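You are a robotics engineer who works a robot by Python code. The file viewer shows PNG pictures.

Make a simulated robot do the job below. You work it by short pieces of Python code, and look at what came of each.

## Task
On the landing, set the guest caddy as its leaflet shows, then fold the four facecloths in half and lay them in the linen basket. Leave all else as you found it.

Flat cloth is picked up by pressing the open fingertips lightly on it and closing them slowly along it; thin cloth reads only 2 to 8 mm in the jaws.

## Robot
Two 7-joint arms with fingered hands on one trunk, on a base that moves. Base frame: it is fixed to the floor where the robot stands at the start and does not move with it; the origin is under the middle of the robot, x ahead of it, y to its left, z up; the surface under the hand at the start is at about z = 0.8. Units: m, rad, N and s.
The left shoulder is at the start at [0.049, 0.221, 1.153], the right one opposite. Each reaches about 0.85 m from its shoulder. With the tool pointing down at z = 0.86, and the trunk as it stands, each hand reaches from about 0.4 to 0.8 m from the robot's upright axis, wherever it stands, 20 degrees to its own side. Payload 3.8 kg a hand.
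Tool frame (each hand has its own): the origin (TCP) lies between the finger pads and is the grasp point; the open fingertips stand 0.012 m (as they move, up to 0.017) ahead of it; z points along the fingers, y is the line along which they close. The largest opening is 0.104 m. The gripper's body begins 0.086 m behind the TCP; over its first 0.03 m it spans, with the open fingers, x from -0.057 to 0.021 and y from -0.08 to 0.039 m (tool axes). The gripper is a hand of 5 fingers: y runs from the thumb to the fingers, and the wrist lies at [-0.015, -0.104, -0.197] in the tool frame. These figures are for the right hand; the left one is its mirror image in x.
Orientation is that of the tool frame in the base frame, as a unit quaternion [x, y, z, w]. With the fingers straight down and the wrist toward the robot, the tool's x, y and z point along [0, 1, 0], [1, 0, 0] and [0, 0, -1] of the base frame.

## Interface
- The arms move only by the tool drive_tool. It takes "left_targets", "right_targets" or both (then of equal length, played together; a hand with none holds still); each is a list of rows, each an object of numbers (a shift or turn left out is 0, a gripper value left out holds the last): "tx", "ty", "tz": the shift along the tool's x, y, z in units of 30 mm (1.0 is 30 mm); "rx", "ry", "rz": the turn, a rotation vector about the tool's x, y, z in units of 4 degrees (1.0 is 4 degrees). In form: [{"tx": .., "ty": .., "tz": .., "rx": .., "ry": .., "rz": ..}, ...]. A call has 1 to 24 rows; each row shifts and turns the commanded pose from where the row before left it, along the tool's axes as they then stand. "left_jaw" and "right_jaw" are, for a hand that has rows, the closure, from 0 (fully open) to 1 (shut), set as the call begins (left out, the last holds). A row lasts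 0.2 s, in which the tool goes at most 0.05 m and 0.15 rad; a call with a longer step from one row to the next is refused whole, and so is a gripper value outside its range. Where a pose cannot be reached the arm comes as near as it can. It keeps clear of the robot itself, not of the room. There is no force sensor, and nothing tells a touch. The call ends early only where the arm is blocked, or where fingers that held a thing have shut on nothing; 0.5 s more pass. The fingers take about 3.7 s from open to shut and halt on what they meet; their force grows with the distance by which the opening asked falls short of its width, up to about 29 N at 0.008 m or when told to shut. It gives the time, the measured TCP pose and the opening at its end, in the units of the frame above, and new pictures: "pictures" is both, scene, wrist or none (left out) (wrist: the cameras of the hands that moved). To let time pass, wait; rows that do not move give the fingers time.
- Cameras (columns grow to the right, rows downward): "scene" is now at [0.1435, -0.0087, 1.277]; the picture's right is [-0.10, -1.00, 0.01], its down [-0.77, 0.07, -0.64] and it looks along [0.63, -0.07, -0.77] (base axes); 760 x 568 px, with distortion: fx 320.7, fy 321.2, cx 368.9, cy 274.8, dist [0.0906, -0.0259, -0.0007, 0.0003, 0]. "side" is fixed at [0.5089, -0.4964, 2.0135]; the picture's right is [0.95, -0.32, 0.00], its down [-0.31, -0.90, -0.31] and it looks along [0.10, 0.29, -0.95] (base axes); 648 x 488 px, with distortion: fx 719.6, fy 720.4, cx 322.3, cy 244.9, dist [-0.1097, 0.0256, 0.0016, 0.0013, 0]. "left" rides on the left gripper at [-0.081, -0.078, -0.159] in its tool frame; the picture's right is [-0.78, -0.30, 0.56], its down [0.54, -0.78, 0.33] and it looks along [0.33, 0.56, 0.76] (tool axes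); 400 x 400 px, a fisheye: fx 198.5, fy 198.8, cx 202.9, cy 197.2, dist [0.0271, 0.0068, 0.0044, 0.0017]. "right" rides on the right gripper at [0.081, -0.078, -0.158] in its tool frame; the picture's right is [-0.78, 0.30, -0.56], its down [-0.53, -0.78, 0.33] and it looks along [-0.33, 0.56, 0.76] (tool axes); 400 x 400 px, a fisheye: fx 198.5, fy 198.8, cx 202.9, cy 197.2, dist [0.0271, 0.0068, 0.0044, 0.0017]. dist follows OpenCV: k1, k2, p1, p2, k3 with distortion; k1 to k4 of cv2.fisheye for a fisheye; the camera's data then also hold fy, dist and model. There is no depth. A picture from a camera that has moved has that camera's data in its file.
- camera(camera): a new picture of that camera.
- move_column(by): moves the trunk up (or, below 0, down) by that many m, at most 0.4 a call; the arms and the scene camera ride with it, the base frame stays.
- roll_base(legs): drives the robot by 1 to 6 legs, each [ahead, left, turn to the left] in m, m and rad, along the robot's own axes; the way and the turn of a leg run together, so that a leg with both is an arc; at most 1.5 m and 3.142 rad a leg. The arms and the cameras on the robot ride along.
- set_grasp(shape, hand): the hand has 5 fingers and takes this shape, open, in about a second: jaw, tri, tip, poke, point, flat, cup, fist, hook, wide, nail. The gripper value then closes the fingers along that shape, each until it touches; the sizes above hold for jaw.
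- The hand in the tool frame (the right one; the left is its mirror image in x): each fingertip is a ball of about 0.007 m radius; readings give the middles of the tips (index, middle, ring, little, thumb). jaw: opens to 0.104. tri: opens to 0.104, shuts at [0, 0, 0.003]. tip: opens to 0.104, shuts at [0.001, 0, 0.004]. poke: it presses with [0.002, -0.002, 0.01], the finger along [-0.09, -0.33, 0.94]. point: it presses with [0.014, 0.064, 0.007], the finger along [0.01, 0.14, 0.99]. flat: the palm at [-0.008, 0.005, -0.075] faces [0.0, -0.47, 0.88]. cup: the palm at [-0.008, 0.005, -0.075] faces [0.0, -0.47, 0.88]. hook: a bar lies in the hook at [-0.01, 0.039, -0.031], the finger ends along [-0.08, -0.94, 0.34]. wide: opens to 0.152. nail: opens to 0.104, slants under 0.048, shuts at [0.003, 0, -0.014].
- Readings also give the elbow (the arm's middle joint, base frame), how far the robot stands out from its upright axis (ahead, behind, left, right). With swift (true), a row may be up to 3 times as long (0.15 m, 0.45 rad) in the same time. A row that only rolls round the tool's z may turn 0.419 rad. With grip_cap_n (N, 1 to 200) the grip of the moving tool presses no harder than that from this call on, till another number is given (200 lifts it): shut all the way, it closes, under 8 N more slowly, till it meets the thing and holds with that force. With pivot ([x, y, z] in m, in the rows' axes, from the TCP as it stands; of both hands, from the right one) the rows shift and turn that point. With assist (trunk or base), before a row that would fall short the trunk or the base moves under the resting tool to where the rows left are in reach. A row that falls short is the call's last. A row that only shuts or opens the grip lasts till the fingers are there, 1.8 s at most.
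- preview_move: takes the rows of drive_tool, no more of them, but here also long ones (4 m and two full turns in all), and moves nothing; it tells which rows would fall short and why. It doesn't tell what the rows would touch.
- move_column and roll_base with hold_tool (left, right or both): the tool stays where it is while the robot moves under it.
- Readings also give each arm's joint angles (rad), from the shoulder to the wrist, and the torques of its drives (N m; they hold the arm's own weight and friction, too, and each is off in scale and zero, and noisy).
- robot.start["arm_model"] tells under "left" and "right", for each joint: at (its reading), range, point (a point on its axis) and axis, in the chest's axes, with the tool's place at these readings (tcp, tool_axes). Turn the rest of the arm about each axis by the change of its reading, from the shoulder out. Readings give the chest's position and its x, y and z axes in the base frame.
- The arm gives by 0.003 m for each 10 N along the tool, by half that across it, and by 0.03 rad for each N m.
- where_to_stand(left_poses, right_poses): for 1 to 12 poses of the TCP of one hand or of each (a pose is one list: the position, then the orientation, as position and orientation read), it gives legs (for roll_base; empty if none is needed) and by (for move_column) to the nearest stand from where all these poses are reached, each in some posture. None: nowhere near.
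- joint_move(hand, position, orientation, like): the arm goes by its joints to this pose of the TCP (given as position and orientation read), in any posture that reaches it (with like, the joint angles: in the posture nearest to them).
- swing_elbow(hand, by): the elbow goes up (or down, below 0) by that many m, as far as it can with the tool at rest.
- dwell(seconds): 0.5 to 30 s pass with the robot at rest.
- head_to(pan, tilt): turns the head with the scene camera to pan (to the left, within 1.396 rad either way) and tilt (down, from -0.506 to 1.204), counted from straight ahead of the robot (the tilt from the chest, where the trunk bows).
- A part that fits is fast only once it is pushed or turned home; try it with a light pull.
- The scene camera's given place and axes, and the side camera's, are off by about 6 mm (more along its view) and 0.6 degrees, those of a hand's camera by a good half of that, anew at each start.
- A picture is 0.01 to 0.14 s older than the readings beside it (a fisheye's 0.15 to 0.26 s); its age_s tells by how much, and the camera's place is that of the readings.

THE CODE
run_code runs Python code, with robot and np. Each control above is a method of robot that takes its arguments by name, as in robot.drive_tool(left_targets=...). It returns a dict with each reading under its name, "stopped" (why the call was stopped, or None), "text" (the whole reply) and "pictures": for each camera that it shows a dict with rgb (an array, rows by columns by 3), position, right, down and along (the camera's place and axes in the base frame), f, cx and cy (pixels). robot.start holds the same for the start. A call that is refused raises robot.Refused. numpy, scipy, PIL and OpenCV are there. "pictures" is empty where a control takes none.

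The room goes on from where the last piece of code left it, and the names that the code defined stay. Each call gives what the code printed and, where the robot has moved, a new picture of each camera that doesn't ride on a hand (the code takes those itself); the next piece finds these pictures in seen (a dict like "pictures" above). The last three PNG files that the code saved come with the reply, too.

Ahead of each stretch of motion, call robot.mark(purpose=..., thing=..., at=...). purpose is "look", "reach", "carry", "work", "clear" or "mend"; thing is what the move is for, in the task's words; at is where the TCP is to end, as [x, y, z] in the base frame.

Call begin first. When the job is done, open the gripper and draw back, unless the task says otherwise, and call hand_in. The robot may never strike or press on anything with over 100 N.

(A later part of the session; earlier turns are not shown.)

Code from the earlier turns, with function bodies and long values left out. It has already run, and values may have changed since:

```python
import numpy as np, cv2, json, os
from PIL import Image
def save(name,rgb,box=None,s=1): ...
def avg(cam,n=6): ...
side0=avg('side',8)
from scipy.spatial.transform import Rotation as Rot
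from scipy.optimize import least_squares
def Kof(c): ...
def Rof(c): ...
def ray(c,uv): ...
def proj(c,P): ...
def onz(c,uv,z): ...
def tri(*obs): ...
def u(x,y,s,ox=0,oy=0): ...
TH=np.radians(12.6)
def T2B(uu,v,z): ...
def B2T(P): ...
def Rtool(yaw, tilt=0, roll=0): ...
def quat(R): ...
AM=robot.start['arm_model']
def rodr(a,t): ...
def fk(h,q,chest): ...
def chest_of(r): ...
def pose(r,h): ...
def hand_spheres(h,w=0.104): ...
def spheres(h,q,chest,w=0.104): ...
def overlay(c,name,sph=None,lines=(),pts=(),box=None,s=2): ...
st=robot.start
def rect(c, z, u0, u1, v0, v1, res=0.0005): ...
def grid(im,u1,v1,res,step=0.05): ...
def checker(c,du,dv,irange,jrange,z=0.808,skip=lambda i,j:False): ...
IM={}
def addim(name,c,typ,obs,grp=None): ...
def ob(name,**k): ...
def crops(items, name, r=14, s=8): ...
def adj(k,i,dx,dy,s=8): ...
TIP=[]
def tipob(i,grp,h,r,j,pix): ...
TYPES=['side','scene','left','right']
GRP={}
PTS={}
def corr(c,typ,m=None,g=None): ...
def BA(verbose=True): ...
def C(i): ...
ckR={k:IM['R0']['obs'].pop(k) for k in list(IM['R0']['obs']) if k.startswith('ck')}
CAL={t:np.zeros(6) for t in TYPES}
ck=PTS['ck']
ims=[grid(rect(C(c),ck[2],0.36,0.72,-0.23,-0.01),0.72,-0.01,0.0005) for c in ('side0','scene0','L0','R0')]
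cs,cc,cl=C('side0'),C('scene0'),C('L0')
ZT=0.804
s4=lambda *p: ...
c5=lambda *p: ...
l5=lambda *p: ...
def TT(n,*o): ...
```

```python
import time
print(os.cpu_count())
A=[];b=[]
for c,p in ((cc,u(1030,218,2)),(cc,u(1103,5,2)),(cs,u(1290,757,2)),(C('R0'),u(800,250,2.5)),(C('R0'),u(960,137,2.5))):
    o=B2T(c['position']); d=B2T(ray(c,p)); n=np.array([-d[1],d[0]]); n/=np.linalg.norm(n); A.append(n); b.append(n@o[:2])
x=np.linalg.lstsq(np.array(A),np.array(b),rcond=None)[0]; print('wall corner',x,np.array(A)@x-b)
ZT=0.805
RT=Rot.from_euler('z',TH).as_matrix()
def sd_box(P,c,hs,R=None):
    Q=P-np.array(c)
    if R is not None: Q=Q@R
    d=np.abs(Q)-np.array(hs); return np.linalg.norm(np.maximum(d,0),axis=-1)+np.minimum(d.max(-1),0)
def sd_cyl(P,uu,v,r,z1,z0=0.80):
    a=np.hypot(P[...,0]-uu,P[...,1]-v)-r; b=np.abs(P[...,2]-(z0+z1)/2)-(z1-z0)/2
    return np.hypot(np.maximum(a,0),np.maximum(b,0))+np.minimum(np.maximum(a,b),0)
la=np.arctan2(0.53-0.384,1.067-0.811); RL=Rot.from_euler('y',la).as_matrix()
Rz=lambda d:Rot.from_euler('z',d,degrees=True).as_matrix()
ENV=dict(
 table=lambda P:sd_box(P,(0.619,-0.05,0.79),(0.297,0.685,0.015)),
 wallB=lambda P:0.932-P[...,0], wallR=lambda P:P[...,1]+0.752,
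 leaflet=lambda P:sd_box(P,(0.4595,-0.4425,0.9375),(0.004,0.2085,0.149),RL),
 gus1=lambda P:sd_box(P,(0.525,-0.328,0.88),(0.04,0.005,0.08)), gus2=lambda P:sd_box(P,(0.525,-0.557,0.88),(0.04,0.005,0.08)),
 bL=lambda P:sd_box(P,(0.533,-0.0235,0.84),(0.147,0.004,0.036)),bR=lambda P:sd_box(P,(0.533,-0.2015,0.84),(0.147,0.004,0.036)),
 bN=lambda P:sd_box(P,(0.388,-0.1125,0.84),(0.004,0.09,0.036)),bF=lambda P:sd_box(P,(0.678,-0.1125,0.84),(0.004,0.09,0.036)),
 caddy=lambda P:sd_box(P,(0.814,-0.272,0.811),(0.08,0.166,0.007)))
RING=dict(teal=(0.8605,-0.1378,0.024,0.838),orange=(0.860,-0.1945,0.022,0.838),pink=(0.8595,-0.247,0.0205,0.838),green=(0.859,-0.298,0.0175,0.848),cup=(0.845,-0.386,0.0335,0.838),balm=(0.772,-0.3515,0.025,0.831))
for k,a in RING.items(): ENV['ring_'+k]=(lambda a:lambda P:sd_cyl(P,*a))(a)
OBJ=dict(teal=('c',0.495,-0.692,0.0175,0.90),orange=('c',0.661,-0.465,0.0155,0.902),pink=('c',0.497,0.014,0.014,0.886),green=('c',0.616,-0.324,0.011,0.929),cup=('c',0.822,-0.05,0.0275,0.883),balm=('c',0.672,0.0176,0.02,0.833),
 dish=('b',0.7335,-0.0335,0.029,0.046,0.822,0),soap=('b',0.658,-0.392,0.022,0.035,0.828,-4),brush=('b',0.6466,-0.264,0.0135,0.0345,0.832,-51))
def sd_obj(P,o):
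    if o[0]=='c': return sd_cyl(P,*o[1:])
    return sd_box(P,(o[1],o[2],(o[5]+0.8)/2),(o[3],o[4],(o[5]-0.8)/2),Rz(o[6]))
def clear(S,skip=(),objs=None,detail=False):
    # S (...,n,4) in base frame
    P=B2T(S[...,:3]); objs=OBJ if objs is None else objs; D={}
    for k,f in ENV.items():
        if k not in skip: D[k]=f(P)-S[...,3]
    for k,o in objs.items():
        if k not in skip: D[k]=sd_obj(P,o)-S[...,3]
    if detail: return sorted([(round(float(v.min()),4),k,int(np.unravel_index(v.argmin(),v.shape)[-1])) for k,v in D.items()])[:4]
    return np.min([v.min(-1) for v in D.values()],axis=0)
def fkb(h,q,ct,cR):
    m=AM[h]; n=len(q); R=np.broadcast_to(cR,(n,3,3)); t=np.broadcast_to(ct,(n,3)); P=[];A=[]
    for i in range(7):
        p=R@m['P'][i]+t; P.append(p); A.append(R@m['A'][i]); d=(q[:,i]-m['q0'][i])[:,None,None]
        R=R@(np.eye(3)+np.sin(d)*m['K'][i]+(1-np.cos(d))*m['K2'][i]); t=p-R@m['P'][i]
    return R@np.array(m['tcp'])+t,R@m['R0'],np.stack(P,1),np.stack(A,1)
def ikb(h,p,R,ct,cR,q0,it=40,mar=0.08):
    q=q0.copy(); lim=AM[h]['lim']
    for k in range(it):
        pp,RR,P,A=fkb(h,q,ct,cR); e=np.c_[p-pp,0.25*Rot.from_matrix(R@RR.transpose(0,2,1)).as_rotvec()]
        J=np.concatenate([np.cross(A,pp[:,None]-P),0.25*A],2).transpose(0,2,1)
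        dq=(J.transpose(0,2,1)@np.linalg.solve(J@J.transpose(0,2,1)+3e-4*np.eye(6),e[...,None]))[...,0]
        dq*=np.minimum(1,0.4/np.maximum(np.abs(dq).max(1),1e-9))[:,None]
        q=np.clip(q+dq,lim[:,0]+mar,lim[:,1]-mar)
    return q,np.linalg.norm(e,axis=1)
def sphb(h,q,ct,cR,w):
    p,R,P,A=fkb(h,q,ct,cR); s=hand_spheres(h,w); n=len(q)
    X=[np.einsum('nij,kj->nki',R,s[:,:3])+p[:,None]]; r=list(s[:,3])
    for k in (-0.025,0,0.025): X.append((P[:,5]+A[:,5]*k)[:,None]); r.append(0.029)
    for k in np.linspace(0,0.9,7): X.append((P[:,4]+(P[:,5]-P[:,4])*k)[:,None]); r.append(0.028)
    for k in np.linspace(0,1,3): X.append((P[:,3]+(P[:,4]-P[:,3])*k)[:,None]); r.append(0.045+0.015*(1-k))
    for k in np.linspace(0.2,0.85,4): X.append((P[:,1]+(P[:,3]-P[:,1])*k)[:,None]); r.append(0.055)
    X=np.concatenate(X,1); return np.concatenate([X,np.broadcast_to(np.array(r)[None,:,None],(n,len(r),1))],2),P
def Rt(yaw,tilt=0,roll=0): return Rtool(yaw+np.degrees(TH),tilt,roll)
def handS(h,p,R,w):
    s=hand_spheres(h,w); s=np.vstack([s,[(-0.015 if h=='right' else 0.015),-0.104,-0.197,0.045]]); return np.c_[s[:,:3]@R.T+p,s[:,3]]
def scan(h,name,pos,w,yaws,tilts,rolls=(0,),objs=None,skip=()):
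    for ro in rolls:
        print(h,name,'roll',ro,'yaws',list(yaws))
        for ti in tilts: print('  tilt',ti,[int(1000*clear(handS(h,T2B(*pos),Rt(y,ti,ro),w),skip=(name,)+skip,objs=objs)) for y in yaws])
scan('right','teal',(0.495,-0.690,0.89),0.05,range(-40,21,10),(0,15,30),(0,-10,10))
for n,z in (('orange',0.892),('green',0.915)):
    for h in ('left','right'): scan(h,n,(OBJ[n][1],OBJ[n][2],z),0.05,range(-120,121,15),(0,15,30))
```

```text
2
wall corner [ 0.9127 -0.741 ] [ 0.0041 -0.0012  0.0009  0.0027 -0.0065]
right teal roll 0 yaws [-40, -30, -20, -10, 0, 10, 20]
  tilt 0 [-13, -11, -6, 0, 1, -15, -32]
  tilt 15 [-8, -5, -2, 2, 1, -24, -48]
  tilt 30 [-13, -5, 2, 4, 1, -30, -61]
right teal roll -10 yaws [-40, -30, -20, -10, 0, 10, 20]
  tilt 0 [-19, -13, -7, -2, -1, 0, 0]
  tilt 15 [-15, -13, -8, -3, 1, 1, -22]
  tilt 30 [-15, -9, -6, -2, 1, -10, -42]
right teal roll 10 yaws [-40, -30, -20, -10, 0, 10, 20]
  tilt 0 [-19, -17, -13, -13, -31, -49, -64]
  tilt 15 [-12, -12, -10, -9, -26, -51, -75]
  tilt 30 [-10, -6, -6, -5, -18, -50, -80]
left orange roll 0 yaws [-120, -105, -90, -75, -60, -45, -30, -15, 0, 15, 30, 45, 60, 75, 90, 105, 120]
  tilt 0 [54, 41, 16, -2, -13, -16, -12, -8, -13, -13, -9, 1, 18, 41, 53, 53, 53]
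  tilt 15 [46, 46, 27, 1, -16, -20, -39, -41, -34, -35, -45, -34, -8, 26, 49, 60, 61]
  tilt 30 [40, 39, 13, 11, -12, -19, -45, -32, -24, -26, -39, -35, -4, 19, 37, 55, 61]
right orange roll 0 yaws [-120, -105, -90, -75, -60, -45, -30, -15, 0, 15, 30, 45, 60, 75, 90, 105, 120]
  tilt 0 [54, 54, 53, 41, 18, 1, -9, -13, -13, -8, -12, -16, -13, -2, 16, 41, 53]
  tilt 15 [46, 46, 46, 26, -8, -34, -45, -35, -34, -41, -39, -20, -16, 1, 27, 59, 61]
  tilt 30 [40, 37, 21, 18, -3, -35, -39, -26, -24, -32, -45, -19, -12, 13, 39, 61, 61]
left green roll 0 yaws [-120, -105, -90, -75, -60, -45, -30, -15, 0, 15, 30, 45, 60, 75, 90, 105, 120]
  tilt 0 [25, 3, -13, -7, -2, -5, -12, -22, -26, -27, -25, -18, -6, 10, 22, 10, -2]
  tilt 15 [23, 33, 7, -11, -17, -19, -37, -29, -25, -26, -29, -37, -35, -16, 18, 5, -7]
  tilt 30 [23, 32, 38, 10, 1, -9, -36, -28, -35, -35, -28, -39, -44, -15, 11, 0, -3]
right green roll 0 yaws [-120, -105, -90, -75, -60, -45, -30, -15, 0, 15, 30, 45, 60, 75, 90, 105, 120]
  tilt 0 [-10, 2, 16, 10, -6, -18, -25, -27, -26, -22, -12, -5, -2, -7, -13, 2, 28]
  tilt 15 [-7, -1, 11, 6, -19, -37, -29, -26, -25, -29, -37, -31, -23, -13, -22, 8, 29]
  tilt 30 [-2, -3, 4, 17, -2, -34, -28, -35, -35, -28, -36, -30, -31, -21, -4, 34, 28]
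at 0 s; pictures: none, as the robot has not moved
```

```python
def chestT(ub,vb,hd=0,dz=0,pitch=7.74):
    Rb=Rz(np.degrees(TH)+hd); return T2B(ub,vb,1.158+dz)+Rb@np.array([0.011,0,0]), Rb@Rot.from_euler('y',pitch,degrees=True).as_matrix()
SEEDS=np.array([[0.805,0.703,-0.681,2.194,0.559,-1.698,0.89],[-0.133,1.484,0.274,2.438,1.016,-1.211,0.916],[0.9,0.3,-0.6,1.5,0.3,-1.4,0.5],[1.3,1.2,-0.2,1.3,1.0,-1.0,0.5],[2.0,1.2,-0.5,1.2,1.0,-1.0,0.5],[1.0,1.3,0.8,1.3,1.0,-0.8,0.5]])
def feas(h,poses,chest,w,skip=(),objs=None,flex=0.45):
    n=len(poses); k=len(SEEDS)
    p=np.repeat([a[0] for a in poses],k,0); R=np.repeat([a[1] for a in poses],k,0)
    q,e=ikb(h,p,R,chest[0],chest[1],np.tile(SEEDS,(n,1)),it=30)
    S,P=sphb(h,q,chest[0],chest[1],w); c=clear(S,skip,objs)
    d=np.linalg.norm(P[:,5]-P[:,1],axis=1)
    c=np.where((e<0.002)&(d<0.605),c,-9).reshape(n,k); j=c.argmax(1)
    return c.max(1),q.reshape(n,k,7)[np.arange(n),j],P.reshape(n,k,7,3)[np.arange(n),j]
def table_(h,name,pos,w,yaws,tilts,vbs,skip=(),objs=None,ub=0.14,dz=0,roll=0):
    print('==',h,name,'yaws',list(yaws))
    for vb in vbs:
        o=[]
        for ti in tilts:
            c,_,_=feas(h,[(T2B(*pos),Rt(y,ti,roll)) for y in yaws],chestT(ub,vb,0,dz),w,(name,)+skip,objs)
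            o.append('t%d:'%ti+' '.join('  .' if x<-1 else '%3d'%(1000*x) for x in c))
        print(' vb %.2f'%vb,' | '.join(o))
t=time.time()
for h in ('left','right'):
    table_(h,'orange',(0.661,-0.465,0.892),0.05,(-105,-90,-75,-60,60,75,90),(0,15,30),(-0.3,-0.2,-0.1,0,0.1))
    table_(h,'green',(0.616,-0.324,0.915),0.05,(-120,-105,-90,-75,90,105,120),(0,15,30),(-0.3,-0.2,-0.1,0,0.1))
    table_(h,'ring1',(0.8605,-0.138,0.905),0.04,(-90,-60,-30,0,30,60),(0,15,30),(-0.3,-0.2,-0.1,0,0.1))
    table_(h,'ring4',(0.859,-0.298,0.928),0.04,(-90,-60,-30,0,30,60),(0,15,30),(-0.3,-0.2,-0.1,0,0.1),objs={})
    table_(h,'ring5',(0.845,-0.386,0.885),0.07,(-90,-60,-30,0,30,60),(0,15,30),(-0.3,-0.2,-0.1,0,0.1),objs={})
print(time.time()-t)
```

```text
== left orange yaws [-105, -90, -75, -60, 60, 75, 90]
 vb -0.30 t0:  5  14  -2 -13   .   .   . | t15: 39  27   1 -16   .   .   . | t30: 39  13  11 -12   .   .   .
 vb -0.20 t0:  .   .  -2 -13   .   .   . | t15:  .  27   1 -16   .   .   . | t30:  .  13  11 -12   .   .   .
 vb -0.10 t0:  .   .   .   .   .   .   . | t15:  .   .   .   .   .   .   . | t30:  .   .   .   .   .   .   .
 vb 0.00 t0:  .   .   .   .   .   .   . | t15:  .   .   .   .   .   .   . | t30:  .   .   .   .   .   .   .
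 vb 0.10 t0:  .   .   .   .   .   .   . | t15:  .   .   .   .   .   .   . | t30:  .   .   .   .   .   .   .
== left green yaws [-120, -105, -90, -75, 90, 105, 120]
 vb -0.30 t0: 25   3 -13  -7   .   .   . | t15: 24  33   7 -11   .   .   . | t30: 24  32  38  10   .   .   .
 vb -0.20 t0: 25   3 -13  -7   .   .   . | t15: 23  33   7 -11   .   .   . | t30: 23  32  38  10   .   .   .
 vb -0.10 t0:  .   3 -13  -7   .   .   . | t15:  .  33   7 -11   .   .   . | t30:  .  32  38  10   .   .   .
 vb 0.00 t0:  .   .   .   .   .   .   . | t15:  .   .   7 -11   .   .   . | t30:  .   .  38  10   .   .   .
 vb 0.10 t0:  .   .   .   .   .   .   . | t15:  .   .   .   .   .   .   . | t30:  .   .   .   .   .   .   .
== left ring1 yaws [-90, -60, -30, 0, 30, 60]
 vb -0.30 t0:  .   .  -2  12  15   . | t15:  .   .   7  20  23   . | t30:  .   .  18  30  31   .
 vb -0.20 t0:  .   .  -2  12   .   . | t15:  .   .   7  20  23   . | t30:  .  11  18  30  31   .
 vb -0.10 t0:  .   .   .   .   .   . | t15:  .   .   7  20   .   . | t30:  .   .  18  30   .   .
 vb 0.00 t0:  .   .   .   .   .   . | t15:  .   .   .   .   .   . | t30:  .   .  18   .   .   .
 vb 0.10 t0:  .   .   .   .   .   . | t15:  .   .   .   .   .   . | t30:  .   .   .   .   .   .
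== left ring4 yaws [-90, -60, -30, 0, 30, 60]
 vb -0.30 t0:  .   .   .  13   .   . | t15:  .   .   8  22  -1   . | t30:  .  13  19  31 -10   .
 vb -0.20 t0:  .   .   .   .   .   . | t15:  .   .   8  22   .   . | t30:  .   .  19  31   .   .
 vb -0.10 t0:  .   .   .   .   .   . | t15:  .   .   .   .   .   . | t30:  .   .   .   .   .   .
 vb 0.00 t0:  .   .   .   .   .   . | t15:  .   .   .   .   .   . | t30:  .   .   .   .   .   .
 vb 0.10 t0:  .   .   .   .   .   . | t15:  .   .   .   .   .   . | t30:  .   .   .   .   .   .
== left ring5 yaws [-90, -60, -30, 0, 30, 60]
 vb -0.30 t0:  .   .   .   .   .   . | t15:  .   .  16  -4   .   . | t30:  .   .  16   9   .   .
 vb -0.20 t0:  .   .   .   .   .   . | t15:  .   .   .   .   .   . | t30:  .   .  16   .   .   .
 vb -0.10 t0:  .   .   .   .   .   . | t15:  .   .   .   .   .   . | t30:  .   .   .   .   .   .
 vb 0.00 t0:  .   .   .   .   .   . | t15:  .   .   .   .   .   . | t30:  .   .   .   .   .   .
 vb 0.10 t0:  .   .   .   .   .   . | t15:  .   .   .   .   .   . | t30:  .   .   .   .   .   .
== right orange yaws [-105, -90, -75, -60, 60, 75, 90]
 vb -0.30 t0:  .   .   .   . -26 -26 -18 | t15:  .   . -30 -29 -31 -17  -9 | t30:  .   . -26 -30 -20  -6  -2
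 vb -0.20 t0:  .   .  34  10 -13  -2  16 | t15:  . -39 -26  -4 -16 -10  -6 | t30:  . -43 -27 -29 -23 -18 -10
 vb -0.10 t0: 54  53  36  12 -13  -2   1 | t15:-33  39  18  -4 -19 -11  -9 | t30:-33 -46 -31 -22 -20 -20   .
 vb 0.00 t0: 54  49  36  16 -13  -2  -3 | t15: 46  31  10 -10 -18 -16   . | t30:-35  11 -19 -22 -27   .   .
 vb 0.10 t0: 54  -9  -6  -2   .   .   . | t15: 40 -21 -22 -20   .   .   . | t30:-17 -12 -18 -26   .   .   .
== right green yaws [-120, -105, -90, -75, 90, 105, 120]
 vb -0.30 t0:  .   .   .   . -13   0   7 | t15:  .   .   .   . -22   5  11 | t30:  .   .   .   . -25 -19 -14
 vb -0.20 t0:  .   .   .   . -13   2  28 | t15:  .   .   .   . -22   8   4 | t30:  .   .   .   . -25 -10 -17
 vb -0.10 t0:  .   .   .  10 -13   2  28 | t15:  .   .   .   6 -22   8   9 | t30:  .   .   .  -2 -20 -16 -10
 vb 0.00 t0:-10   2  16  10 -13   2  14 | t15:  .   .  11   6 -22   6   6 | t30:  .  -3 -18  -4 -21 -18   .
 vb 0.10 t0: -9   2  16  10 -13   2  11 | t15: -7  -1  11   6 -22   0   . | t30: -2 -13   4  12 -22   .   .
== right ring1 yaws [-90, -60, -30, 0, 30, 60]
 vb -0.30 t0:  .   .   .   .   .   . | t15:  .   .   .   .   .   . | t30:  .   .   .   . -42   .
 vb -0.20 t0:  .   .   .   .   .   . | t15:  .   .   . -33 -43   . | t30:  .   .   . -43 -30   .
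 vb -0.10 t0:  .   .   . -37 -36   . | t15:  .   . -28 -42 -41   . | t30:  .   . -45  -9 -32 -52
 vb 0.00 t0:  .   . -14 -37 -38   . | t15:  .   .   1 -24 -32   . | t30:  .   .   8  -7 -28   .
 vb 0.10 t0:  .   .  15   4  -9   . | t15:  .  34  23  15  -6   . | t30:  .  25   6 -14   8   .
== right ring4 yaws [-90, -60, -30, 0, 30, 60]
 vb -0.30 t0:  .   .   . -18   .   . | t15:  .   . -27 -41 -41   . | t30:  .   . -36 -42 -34 -51
 vb -0.20 t0:  .   . -23 -32 -31   . | t15:  .   . -41 -33 -31   . | t30:  .   . -32 -33 -31 -40
 vb -0.10 t0:  .   . -30 -24 -26   . | t15:  . -37 -32 -32 -31   . | t30:  . -49 -32 -35 -31   .
 vb 0.00 t0:  . -18 -18 -25 -13   . | t15:  . -38 -33  22 -34   . | t30:  . -11 -21 -21  19   .
 vb 0.10 t0:  .   . -18 -21   .   . | t15:  .   2  24  22   .   . | t30:  .  41  32 -22 -21   .
== right ring5 yaws [-90, -60, -30, 0, 30, 60]
 vb -0.30 t0:  .   . -45 -42 -43   . | t15:  .   . -42 -35 -31 -45 | t30:  .   . -40 -33 -30 -43
 vb -0.20 t0:  .   . -38 -30 -30   . | t15:  . -50 -35 -33 -31   . | t30:  . -46 -34 -38 -30   .
 vb -0.10 t0:  . -39 -29 -32 -32   . | t15:  . -43 -31  26 -33   . | t30:  . -49 -38 -19 -27   .
 vb 0.00 t0:  . -28 -29 -33   .   . | t15:  . -28 -32 -20 -26   . | t30:  . -30 -31 -20 -19   .
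 vb 0.10 t0:  .   . -32   .   .   . | t15:  . -25 -28 -20   .   . | t30:  .  16  -9 -22   .   .
2.361630439758301
at 0 s; pictures: none, as the robot has not moved
```

```python
from scipy.spatial.transform import Slerp
from scipy.interpolate import CubicSpline, PchipInterpolator
ST=dict(robot.start)
def upd(r):
    global ST
    ST={**ST,**{k:v for k,v in r.items() if k!='pictures'}}; return r
def path(start,wps,v=0.035,w=0.11,n=None,ease=True):
    # start,(p,R) waypoints -> dense smooth poses
    ps=[start[0]]+[np.array(a[0]) for a in wps]; Rs=[start[1]]+[a[1] for a in wps]
    d=[max(np.linalg.norm(ps[i+1]-ps[i])/v,Rot.from_matrix(Rs[i].T@Rs[i+1]).magnitude()/w,1e-3) for i in range(len(wps))]
    s=np.r_[0,np.cumsum(d)]; L=s[-1]
    n=n or max(2,int(np.ceil(L+(2 if ease and L>1.5 else 1 if ease else 0))))
    k=np.arange(n)+0.5; sp=np.minimum(1,np.minimum(k+0.3,n-k+0.1)/2.0) if ease else np.ones(n)
    t=np.cumsum(sp)/sp.sum()*L; t[-1]=L
    P=PchipInterpolator(s,np.array(ps))(t) if len(wps)>1 else ps[0]+(ps[1]-ps[0])*(t/L)[:,None]
    RR=Slerp(s,Rot.from_matrix(np.array(Rs)))(np.clip(t,0,L)).as_matrix()
    return list(zip(P,RR))
def rows_of(start,poses):
    p,R=start; o=[]
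    for p2,R2 in poses:
        t=R.T@(p2-p)/0.03; r=Rot.from_matrix(R.T@R2).as_rotvec()/np.radians(4)
        o.append(dict(zip(('tx','ty','tz','rx','ry','rz'),[round(float(a),4) for a in (*t,*r)]))); p,R=p2,R2
    return o
def simulate(h,poses,w,skip=(),objs=None,q=None,chest=None,held=None,show=True):
    q=np.array([ST[h+'_joint angles'] if q is None else q],float); ch=chest or chest_of(ST); out=[]
    for i,(p,R) in enumerate(poses):
        q,e=ikb(h,p[None],R[None],ch[0],ch[1],q,it=15,mar=0.03); S,P=sphb(h,q,ch[0],ch[1],w); S=S[0]
        if held is not None: S=np.vstack([S,np.c_[held[:,:3]@R.T+p,held[:,3]]])
        out.append((clear(S,skip,objs,True)[0],i,float(e[0])))
    if show: print(h,'n',len(poses),'worst',sorted(out)[:3],'maxerr %.4f'%max(o[2] for o in out),'\n   q',q[0].round(2),'elbow',B2T(P[0,3]).round(3),'reach %.3f'%np.linalg.norm(P[0,5]-P[0,1]))
    return q[0]
def ypr(R):
    y=R[:,1]; 
    R0_=np.array([[0,1,0],[1,0,0],[0,0,-1.]]).T
    a=Rot.from_matrix(R@R0_.T).as_euler('ZXY',degrees=True); return np.array([a[0]-np.degrees(TH),-a[2],a[1]]).round(1)
def report(hs=('left','right')):
    for h in hs:
        p,R=pose(ST,h); print(h,'uvz',B2T(p),'yaw,tilt,roll',ypr(R),'w',ST[h+'_grip_width'],'q',ST[h+'_joint angles'],'elbow',B2T(np.array(ST[h+'_elbow'])).round(3))
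    print('stopped',ST['stopped'],'t',ST['clock'],'base',ST['robot x, y, heading'],'chest',ST['chest position'],ST['chest axes'][0])
def PT(uu,v,z,yaw,tilt=0,roll=0): return (T2B(uu,v,z),Rt(yaw,tilt,roll))
def plan(left=None,right=None,**k):
    W={h:w for h,w in (('left',left),('right',right)) if w}
    n=k.pop('n',None) or max(len(path(pose(ST,h),w,**k)) for h,w in W.items())
    return {h:path(pose(ST,h),w,n=n,**k) for h,w in W.items()}
def prev(pl):
    r=robot.preview_move(**{h+'_targets':rows_of(pose(ST,h),p)[:24] for h,p in pl.items()}); print(r['text'].split('\n')[0][:400] if 'every row' in r['text'] else r['text'])
def go(pl,quiet=False,**k):
    rows={h+'_targets':rows_of(pose(ST,h),p) for h,p in pl.items()}; n=len(next(iter(rows.values())))
    for i in range(0,n,24):
        r=upd(robot.drive_tool(**{a:b[i:i+24] for a,b in rows.items()},**k))
        if r['stopped']: print(r['text']); break
    if not quiet: report(tuple(pl))
    return r
def mark(purpose,thing,p): robot.mark(purpose=purpose,thing=thing,at=[round(float(a),4) for a in p])
report()
pl=plan(right=[PT(0.345,-0.50,0.985,-12,5),PT(0.385,-0.665,0.985,-12,12)])
simulate('right',pl['right'],0.104); prev(pl)
pl2=plan(right=[PT(0.345,-0.50,0.985,-12,5),PT(0.385,-0.665,0.985,-12,12),PT(0.495,-0.69,0.89,-10,10)])
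simulate('right',pl2['right'],0.05,skip=('teal',)); prev(pl2)
```

```text
left uvz [0.4987 0.0261 0.9313] yaw,tilt,roll [-12.8  -0.3  -0.5] w 0.1036 q [0.805, 0.703, -0.681, 2.194, 0.559, -1.698, 0.89] elbow [0.293 0.34  0.983]
right uvz [ 0.3484 -0.3574  0.9527] yaw,tilt,roll [-12.4   0.5  -0. ] w 0.1036 q [-0.133, 1.484, 0.274, 2.438, 1.016, -1.211, 0.916] elbow [-0.042 -0.516  1.128]
stopped None t 0.0 base [-0.0018, -0.0001, 0.0] chest [0.0093, -0.0001, 1.158] [0.9909, 0.0, -0.1347]
right n 12 worst [((0.0234, 'wallR', 13), 11, 4.662743302095343e-16), ((0.0322, 'wallR', 13), 10, 7.124932273911166e-16), ((0.0396, 'leaflet', 0), 9, 1.6069777839987248e-16)] maxerr 0.0000 
   q [ 0.01  1.29  0.41  1.53  1.42 -0.99 -0.19] elbow [-0.045 -0.507  1.08 ] reach 0.488
every row is in reach
right n 16 worst [((0.0016, 'wallR', 14), 15, 1.9853760958678983e-16), ((0.0035, 'wallR', 14), 14, 2.7875385090806996e-16), ((0.0083, 'wallR', 14), 13, 3.4247193785683287e-16)] maxerr 0.0000 
   q [ 0.94  0.95 -0.38  0.89  1.28 -0.93 -0.5 ] elbow [ 0.094 -0.484  1.049] reach 0.585
every row is in reach
at 0 s; pictures: scene, side
```

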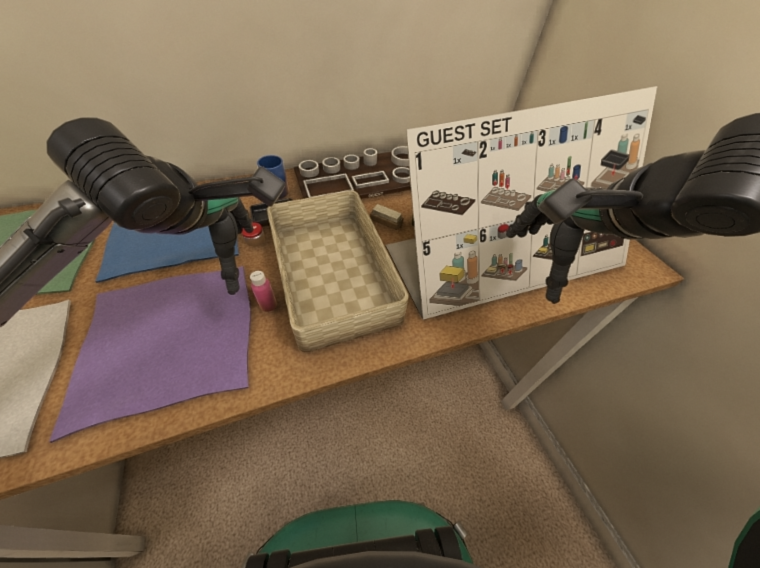

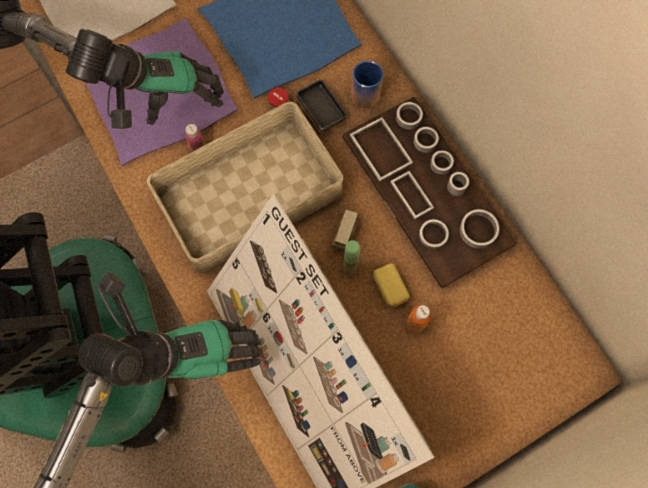

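```python
pl=plan(right=[PT(0.345,-0.50,0.985,-12,5),PT(0.385,-0.66,0.985,-12,10)])
mark('reach','teal bottle',pl['right'][-1][0])
upd(robot.set_grasp(shape='tri',hand='right')); print(ST['right_fingertips'])
pl=plan(right=[PT(0.345,-0.50,0.985,-12,5),PT(0.385,-0.66,0.985,-12,10)])
r=go(pl,right_jaw=0.5); print(r['text'])
R1=avg('right',6); scene1=avg('scene',6); side1=avg('side',4); st1=dict(ST)
save('a.png',R1['rgb'],None,3)
save('b.png',scene1['rgb'],(400,60,760,330),4)
```

```text
[[0.0085, 0.0574, 0.0032], [-0.0087, 0.0597, 0.0038], [-0.0255, -0.008, -0.0501], [-0.0383, -0.0082, -0.0556], [-0.0002, -0.0589, 0.0015]]
right uvz [ 0.3852 -0.6604  0.9857] yaw,tilt,roll [-11.9   9.7   0.2] w 0.0521 q [0.005, 1.347, 0.379, 1.527, 1.459, -0.993, -0.164] elbow [-0.043 -0.511  1.095]
stopped None t 3.5 base [-0.0018, -0.0001, 0.0] chest [0.0095, -0.0, 1.1574] [0.9908, 0.0, -0.1354]
clock: 3.5
left_position: [0.4812, 0.1343, 0.931]
left_orientation: [0.708, 0.706, -0.005, 0.001]
left_grip_width: 0.1036
left_shape: jaw
left_fingertips: [[-0.0053, 0.0583, 0.0031], [0.0118, 0.0583, 0.0036], [0.0284, 0.0599, -0.0001], [0.0431, 0.0567, -0.0189], [0.0005, -0.0597, 0.0017]]
left_joint angles: [0.805, 0.702, -0.681, 2.194, 0.559, -1.7, 0.89]
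left_joint torques: [11.3, 1.61, 5.47, 2.68, -0.5, 0.44, 0.06]
left_elbow: [0.2131, 0.396, 0.9819]
right_position: [0.52, -0.5605, 0.9857]
right_orientation: [0.7, 0.709, 0.061, 0.058]
right_grip_width: 0.0521
right_shape: tri
right_fingertips: [[0.0078, 0.0328, 0.0034], [-0.0094, 0.0322, 0.0038], [-0.0244, -0.0088, -0.0547], [-0.036, -0.0069, -0.062], [0.0001, -0.0345, 0.003]]
right_joint angles: [0.005, 1.347, 0.379, 1.527, 1.459, -0.993, -0.164]
right_joint torques: [6.19, 11.52, 11.46, 2.42, -0.02, 0.79, 0.06]
right_elbow: [0.069, -0.508, 1.0949]
right joints allow a turn about the tool's z of: [2.967, -1.396]
trunk travel left (down, up): [-0.23, 0.226]
robot x, y, heading: [-0.0018, -0.0001, 0.0]
stands out: [0.58, 0.32, 0.47, 0.62]
chest position: [0.0095, -0.0, 1.1574]
chest axes: [[0.9908, 0.0, -0.1354], [0.0, 1.0, 0.0], [0.1354, 0.0, 0.9908]]
head pan, tilt: [-0.098, 0.747]
at 4 s; pictures: scene, side, a.png, b.png
```

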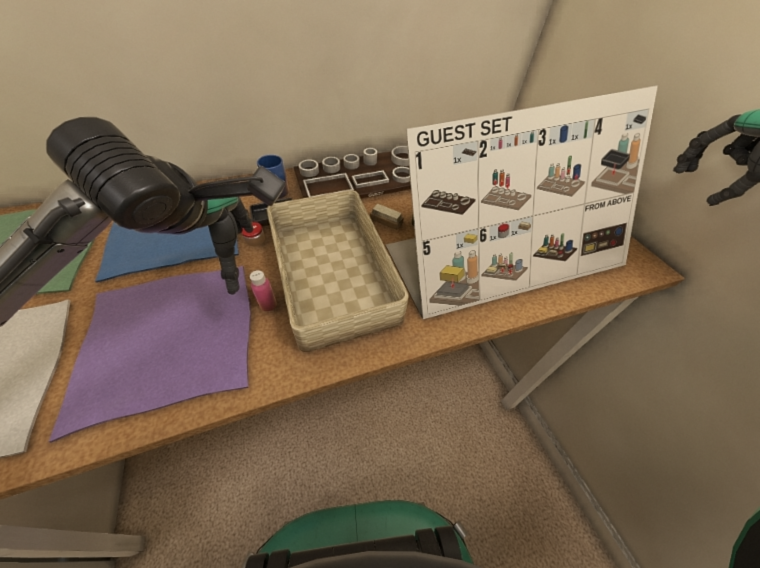

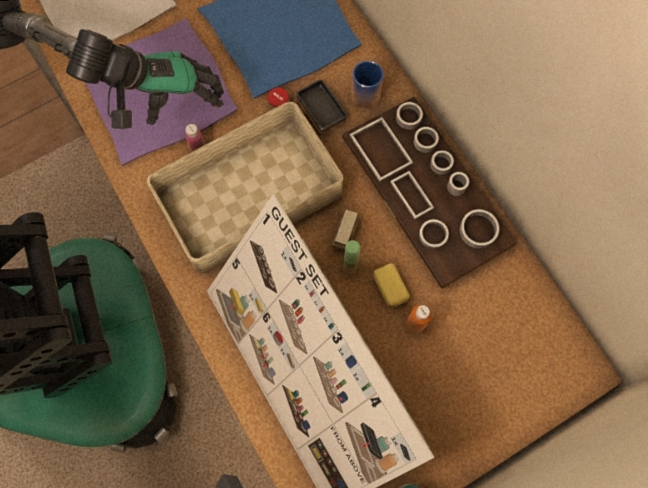

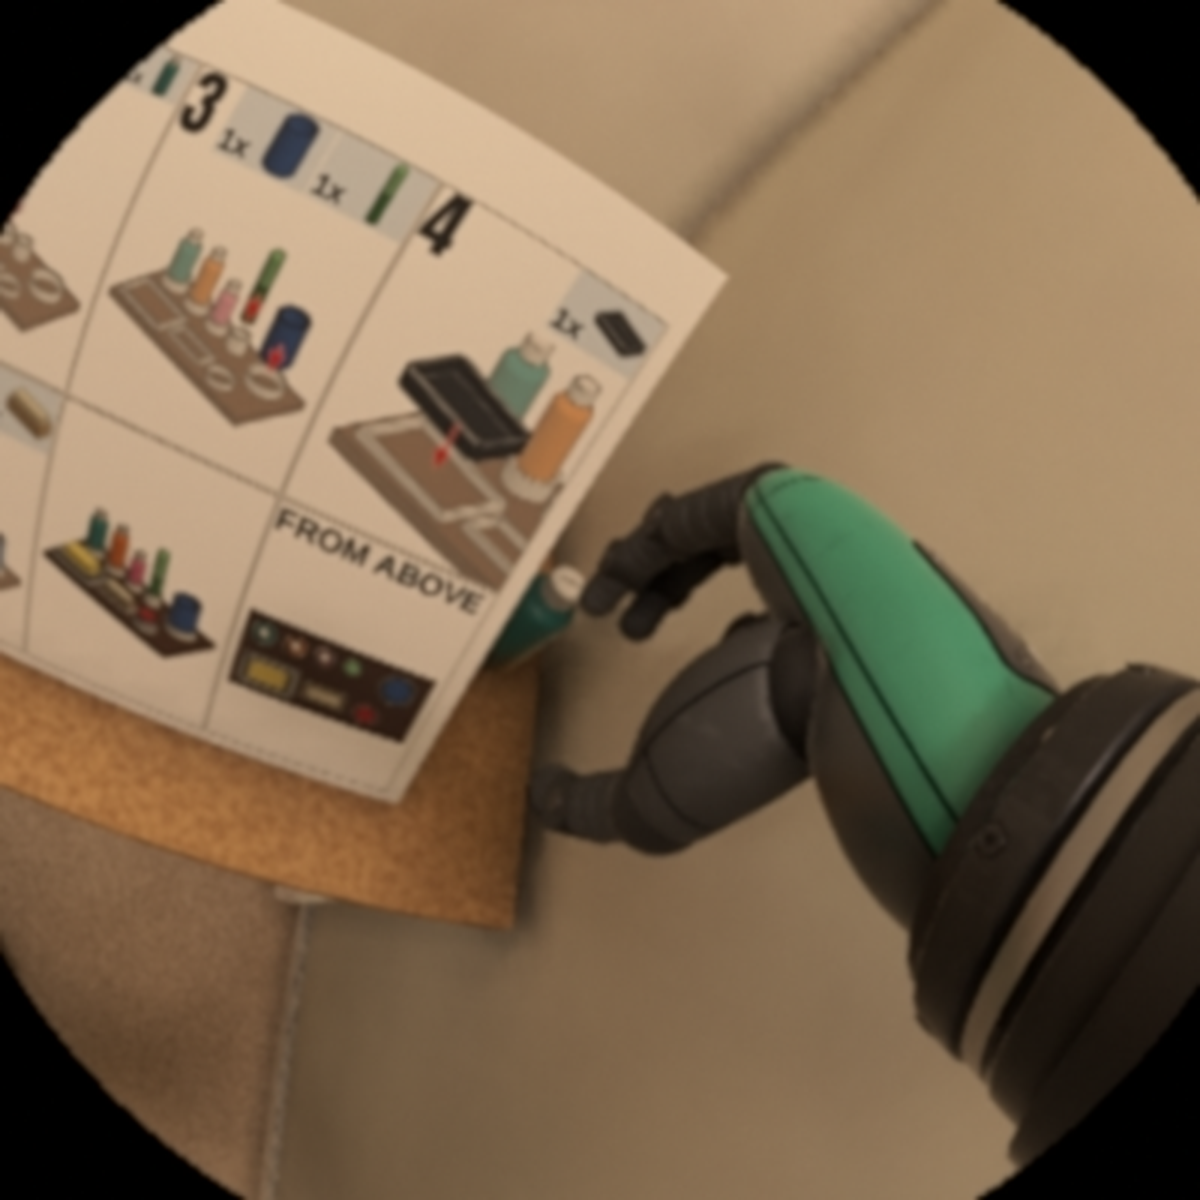

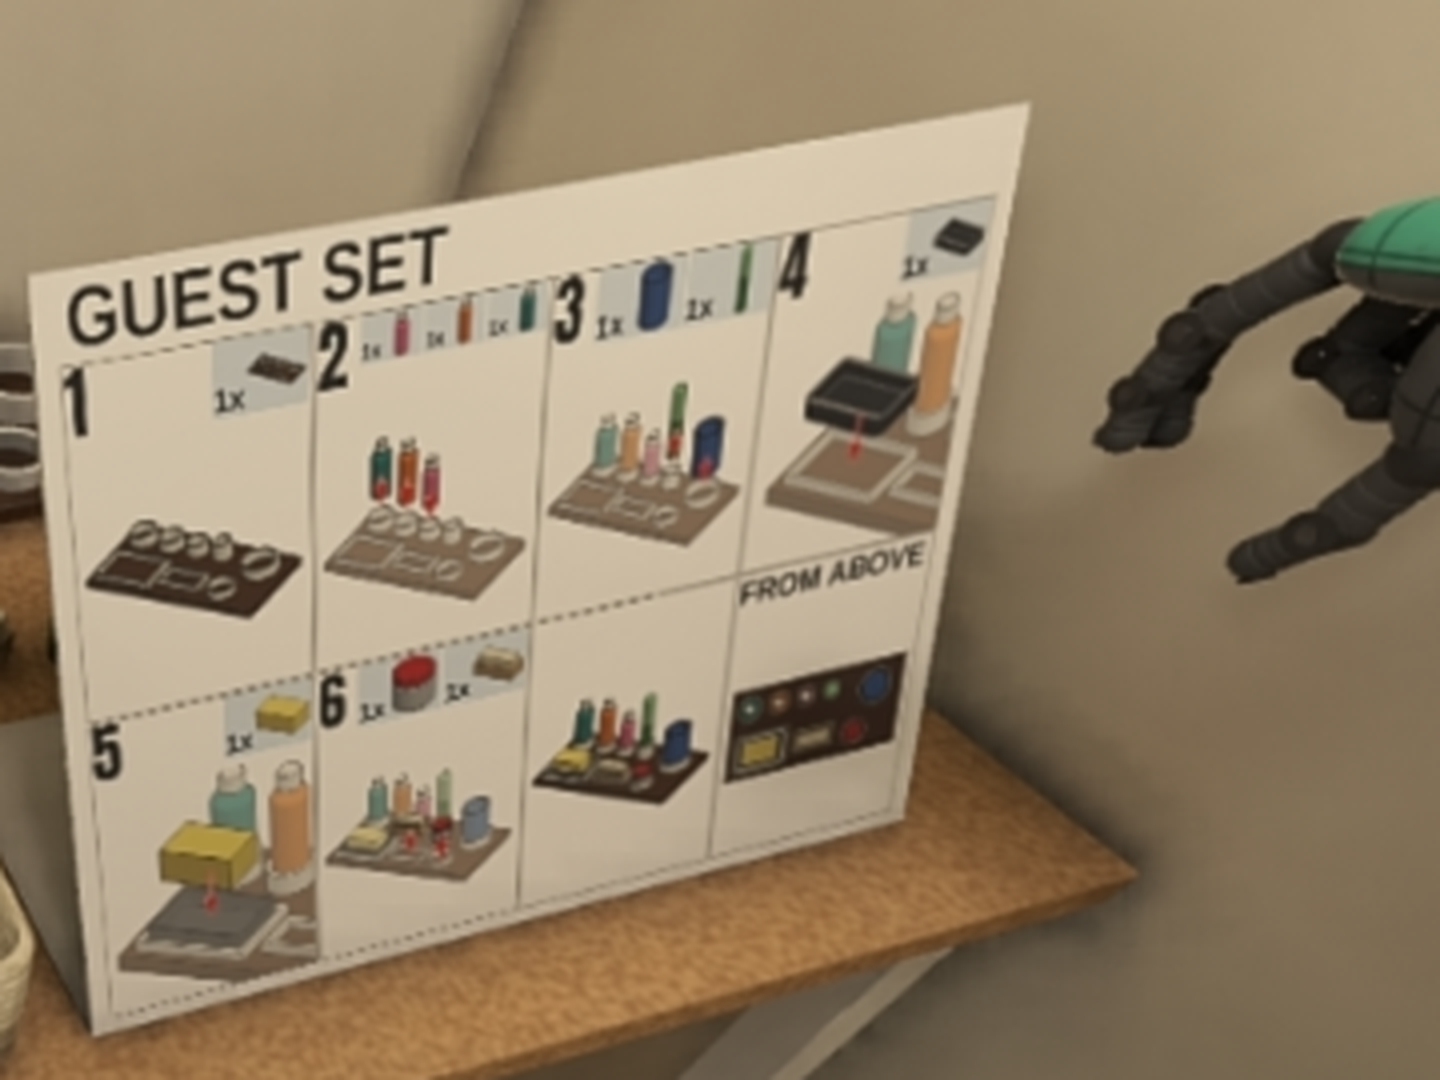

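```python
addim('R1',R1,'right',{}); addim('scene1',scene1,'scene',{},grp='scene0')
r3=lambda *p:u(*p,3); c4=lambda *p:u(*p,4,400,60); sb=lambda *p:u(*p,4,190,180)
ob('lTR',R1=r3(729,277),scene1=c4(1030,101)); ob('lBR',R1=r3(397,803),scene1=c4(903,819)); ob('tNR',R1=r3(512,928),scene1=c4(1138,873))
ob('x34',R1=r3(278,495),scene1=c4(737,577),side0=sb(575,972)); ob('x23',R1=r3(66,397),scene1=c4(533,625),side0=sb(440,745))
ob('faTL',R1=r3(251,609),scene1=c4(733,690),side0=sb(519,1033)); ob('faBL',R1=r3(229,678),scene1=c4(724,783),side0=sb(474,1063))
ob('faTR',R1=r3(435,682),scene1=c4(907,652)); ob('faBR',R1=r3(403,743),scene1=c4(893,742)); ob('inTR',R1=r3(667,323),scene1=c4(996,194),side0=sb(906,1113))
tipob('R1','R1','right',st1,0,r3(597,598)); tipob('R1','R1','right',st1,1,r3(637,622)); tipob('R1','R1','right',st1,4,r3(551,790))
tipob('scene1','R1','right',st1,0,c4(1122,425)); tipob('scene1','R1','right',st1,4,c4(1252,560))
BA()
cs,cr,cc=C('side0'),C('R1'),C('scene1')
def circ(uu,v,z,r,n=40): return np.array([T2B(uu+r*np.cos(a),v+r*np.sin(a),z) for a in np.linspace(0,2*np.pi,n)])
for z in (0.87,0.88,0.89,0.9): print(z,B2T(onz(cr,r3(568,580),z)))
save('a.png',R1['rgb'],(150,170,230,250),12)
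def gam(c,g=0.6): d=dict(c); d['rgb']=255*(np.clip(c['rgb'],0,255)/255)**g; return d
save('b.png',gam(side0)['rgb'],(560,340,648,440),10)
save('c.png',gam(scene1)['rgb'],(470,0,600,130),8)
```

```text
side0 rms 0.36 []
scene0 rms 0.32 []
L0 rms 0.43 [('ck2_0', [-0.1, -1.3]), ('ck2_1', [-1.1, -0.1]), ('ck2_4', [-0.4, -1.0])]
R0 rms 0.35 []
R1 rms 0.16 []
scene1 rms 0.25 []
tip side0 L0 [-1.   0.8]; tip side0 L0 [-1.6 -0.3]; tip scene0 L0 [1.4 1.7]; tip scene0 L0 [ 0.3 -1.2]; tip L0 L0 [1.1 1. ]; tip L0 L0 [-1.3 -0.6]; tip scene0 R0 [-0.7  0.8]; tip scene0 R0 [-0.6 -0.6]; tip R0 R0 [-1.   0.5]; tip R0 R0 [ 0.5 -1.5]; tip R1 R1 [ 1.4 -0.5]; tip R1 R1 [0.3 0.8]; tip R1 R1 [ 0.5 -0. ]; tip scene1 R1 [0.7 2.7]; tip scene1 R1 [1.  0.6]; 
side [-2.8742  0.0478 -2.3345] [-0.0256  0.4785 -0.5329]
scene [ 4.3998  1.9021 -5.1732] [0.5271 0.5323 0.0983]
left [ 1.4539  0.1125 -0.2599] [ 0.159  -0.3087 -0.1413]
right [0.5317 3.1221 6.2486] [-0.374   0.1243 -0.0956]
L0 [ 1.6666 -0.1168  0.6579] [ 0.0681 -0.2825  0.0877]
R0 [-0.4993 -0.951  -0.6637] [-0.094  -0.0153 -0.027 ]
R1 [-0.12    1.6777 -0.1881] [-0.0826  0.1875 -0.0982]
ck [0.4134 0.0278 0.8081 0.216  0.0249 0.0252] 12.376774426815382
pNR [0.3605 0.0595 0.8028]
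pFR [0.599  0.0461 0.8099]
pFL [0.6127 0.2857 0.8035]
bNR [0.6383 0.0532 0.8051]
bNL [0.641  0.291  0.8044]
bFR [0.8775 0.0501 0.8055]
wFR [0.6092 0.3222 0.8065]
lTL [ 0.5327 -0.236   1.066 ]
lTR [ 0.5276 -0.6545  1.0688]
lBL [ 0.3837 -0.2352  0.8096]
pink [0.4975 0.014  0.8845]
cup [ 0.8239 -0.0504  0.8817]
r1 [ 0.8624 -0.1386  0.8373]
r2 [ 0.8626 -0.1957  0.8367]
r3 [ 0.8612 -0.2486  0.8376]
r4 [ 0.8607 -0.2995  0.8478]
r5 [ 0.8469 -0.3874  0.8378]
r6 [ 0.7729 -0.3538  0.8313]
green [ 0.6171 -0.3258  0.928 ]
x34 [ 0.4485 -0.5443  0.9279]
x23 [ 0.4491 -0.4458  0.9269]
faTL [ 0.4217 -0.5502  0.8825]
faBL [ 0.4014 -0.55    0.8459]
inTR [ 0.5113 -0.6441  1.0429]
pNL [0.3698 0.2958 0.8038]
wNR [0.3673 0.3207 0.8038]
lBR [ 0.3786 -0.6535  0.8096]
tNR [ 0.3227 -0.7336  0.8036]
faTR [ 0.42   -0.6394  0.8832]
faBR [ 0.3999 -0.6407  0.8457]
0.87 [ 0.5214 -0.7127  0.87  ]
0.88 [ 0.5127 -0.7069  0.88  ]
0.89 [ 0.5041 -0.701   0.89  ]
0.9 [ 0.4955 -0.6952  0.9   ]
at 4 s; pictures: a.png, b.png, c.png
```

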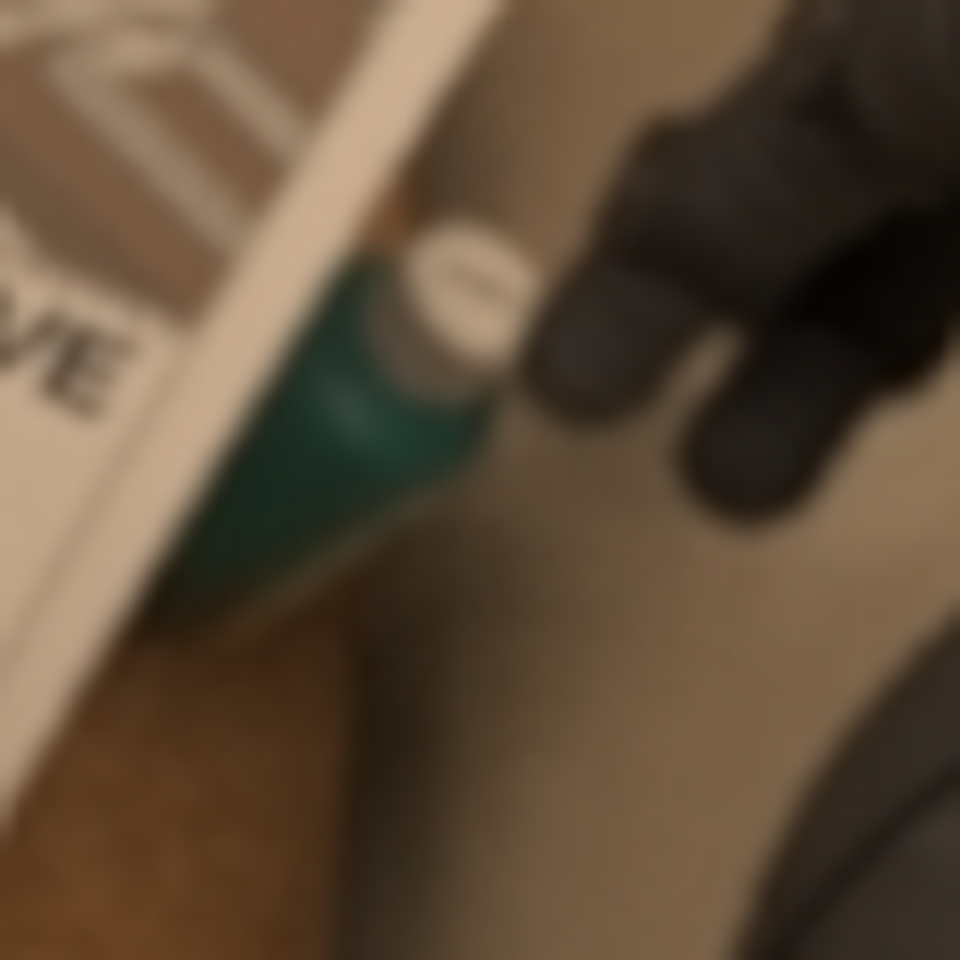

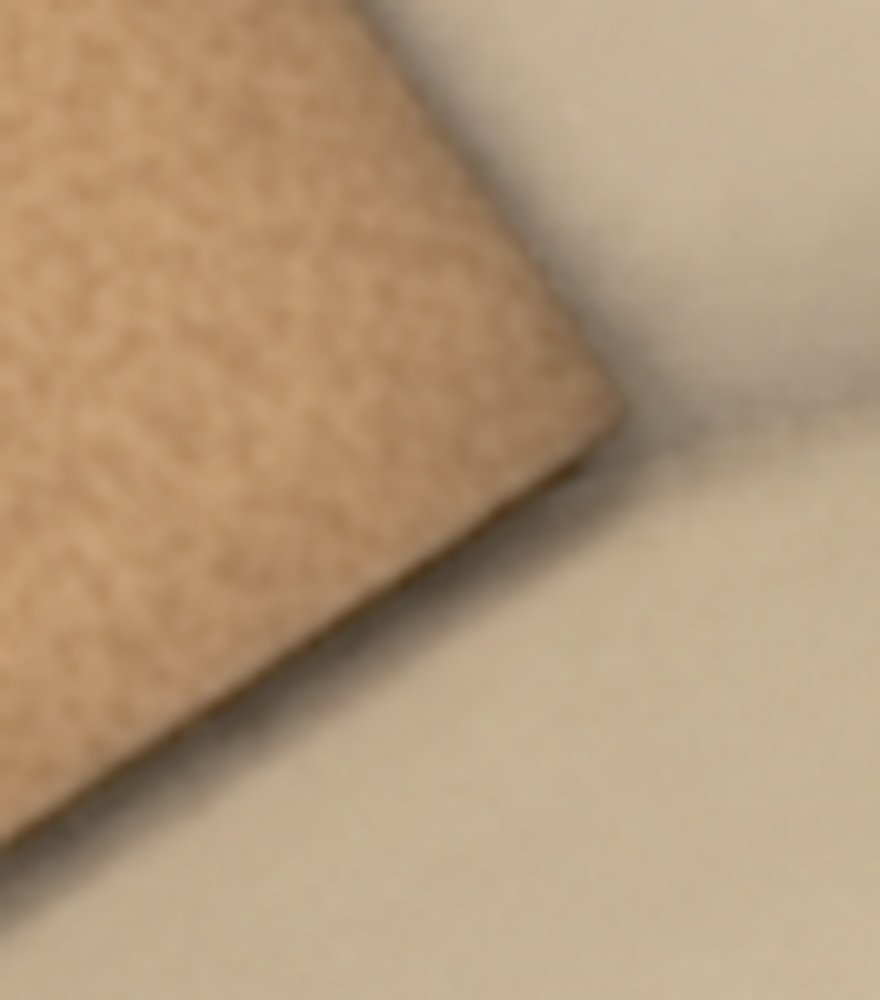

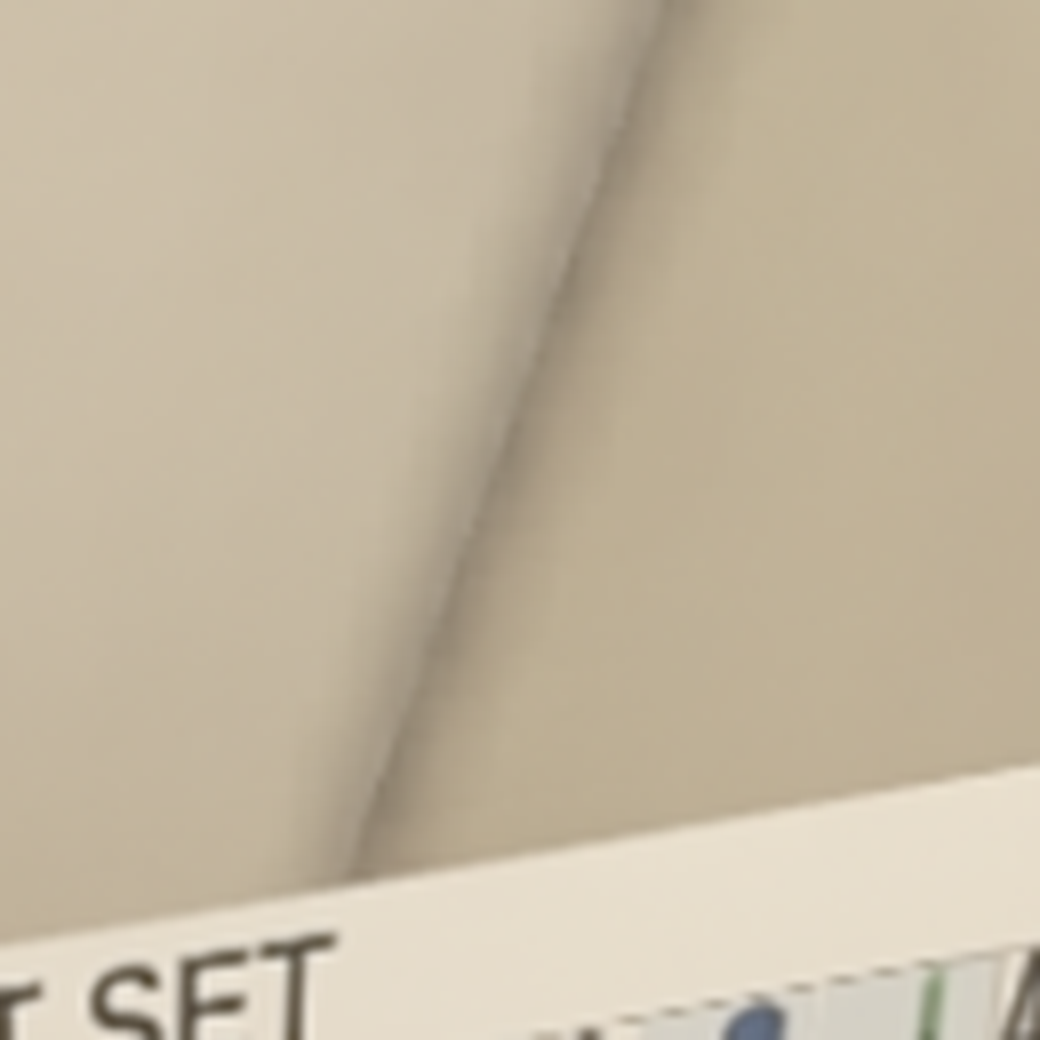

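```python
A=[];b=[]
for c,p in ((cc,u(348,880,8,470,0)),(cc,u(664,5,8,470,0)),(cs,u(870,397,10,560,340)),(cs,u(700,432,10,560,340)),(cr,r3(700,220)),(cr,r3(935,8))):
    o=B2T(c['position']); d=B2T(ray(c,p)); n=np.array([-d[1],d[0]]); n/=np.linalg.norm(n); A.append(n); b.append(n@o[:2])
x=np.linalg.lstsq(np.array(A),np.array(b),rcond=None)[0]; print('wall corner',x,np.array(A)@x-b)
print('table FR',B2T(onz(cs,u(626,408,10,560,340),0.803)),B2T(onz(cs,u(0,840,10,560,340),0.803)), 'edge R1',B2T(onz(cr,u(345,800,12,150,170),0.803)))
for z in (0.0,0.06,0.1): print(z,'skirt',B2T(onz(cr,[r3(300,930),r3(270,1170),r3(310,930),r3(281,1170)],z))[:,:2].ravel(),B2T(onz(cc,[(560,450),(630,555)],z))[:,:2].ravel())
def bottle(uu,v,r,z0,z1,rc,z2,z3): return [circ(uu,v,z0,r),circ(uu,v,z1,r),circ(uu,v,z2,rc),circ(uu,v,z3,rc)]
ims=[]
for (uu,v,zt) in ((0.503,-0.7005,0.891),(0.498,-0.697,0.897),(0.508,-0.704,0.885)):
    L=bottle(uu,v,0.017,0.803,zt-0.02,0.011,zt-0.013,zt)
    ims.append(np.vstack([overlay(gam(cr),None,lines=L,box=(155,180,205,230),s=10),overlay(gam(cs),None,lines=L,box=(385,458,435,508),s=10)]))
Image.fromarray(np.hstack(ims)).save('a.png')
save('b.png',gam(R1)['rgb'],(60,280,160,400),8)
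save('c.png',gam(scene1)['rgb'],(460,330,680,568),4)
```

```text
wall corner [ 0.9156 -0.7469] [ 0.0003 -0.0005  0.0009 -0.0017 -0.0042  0.0052]
table FR [ 0.914  -0.7369  0.803 ] [ 0.7777 -0.7372  0.803 ] edge R1 [ 0.4643 -0.7362  0.803 ]
0.0 skirt [ 0.3025 -0.7449 -0.1219 -0.7474  0.3063 -0.7623 -0.1204 -0.7653] [ 0.1809 -0.7907 -0.1005 -0.7942]
0.06 skirt [ 0.3024 -0.7353 -0.0993 -0.7376  0.306  -0.7517 -0.0978 -0.7546] [ 0.1786 -0.7556 -0.0896 -0.7589]
0.1 skirt [ 0.3024 -0.7289 -0.0842 -0.7311  0.3059 -0.7447 -0.0828 -0.7475] [ 0.1771 -0.7322 -0.0823 -0.7354]
at 4 s; pictures: a.png, b.png, c.png
```

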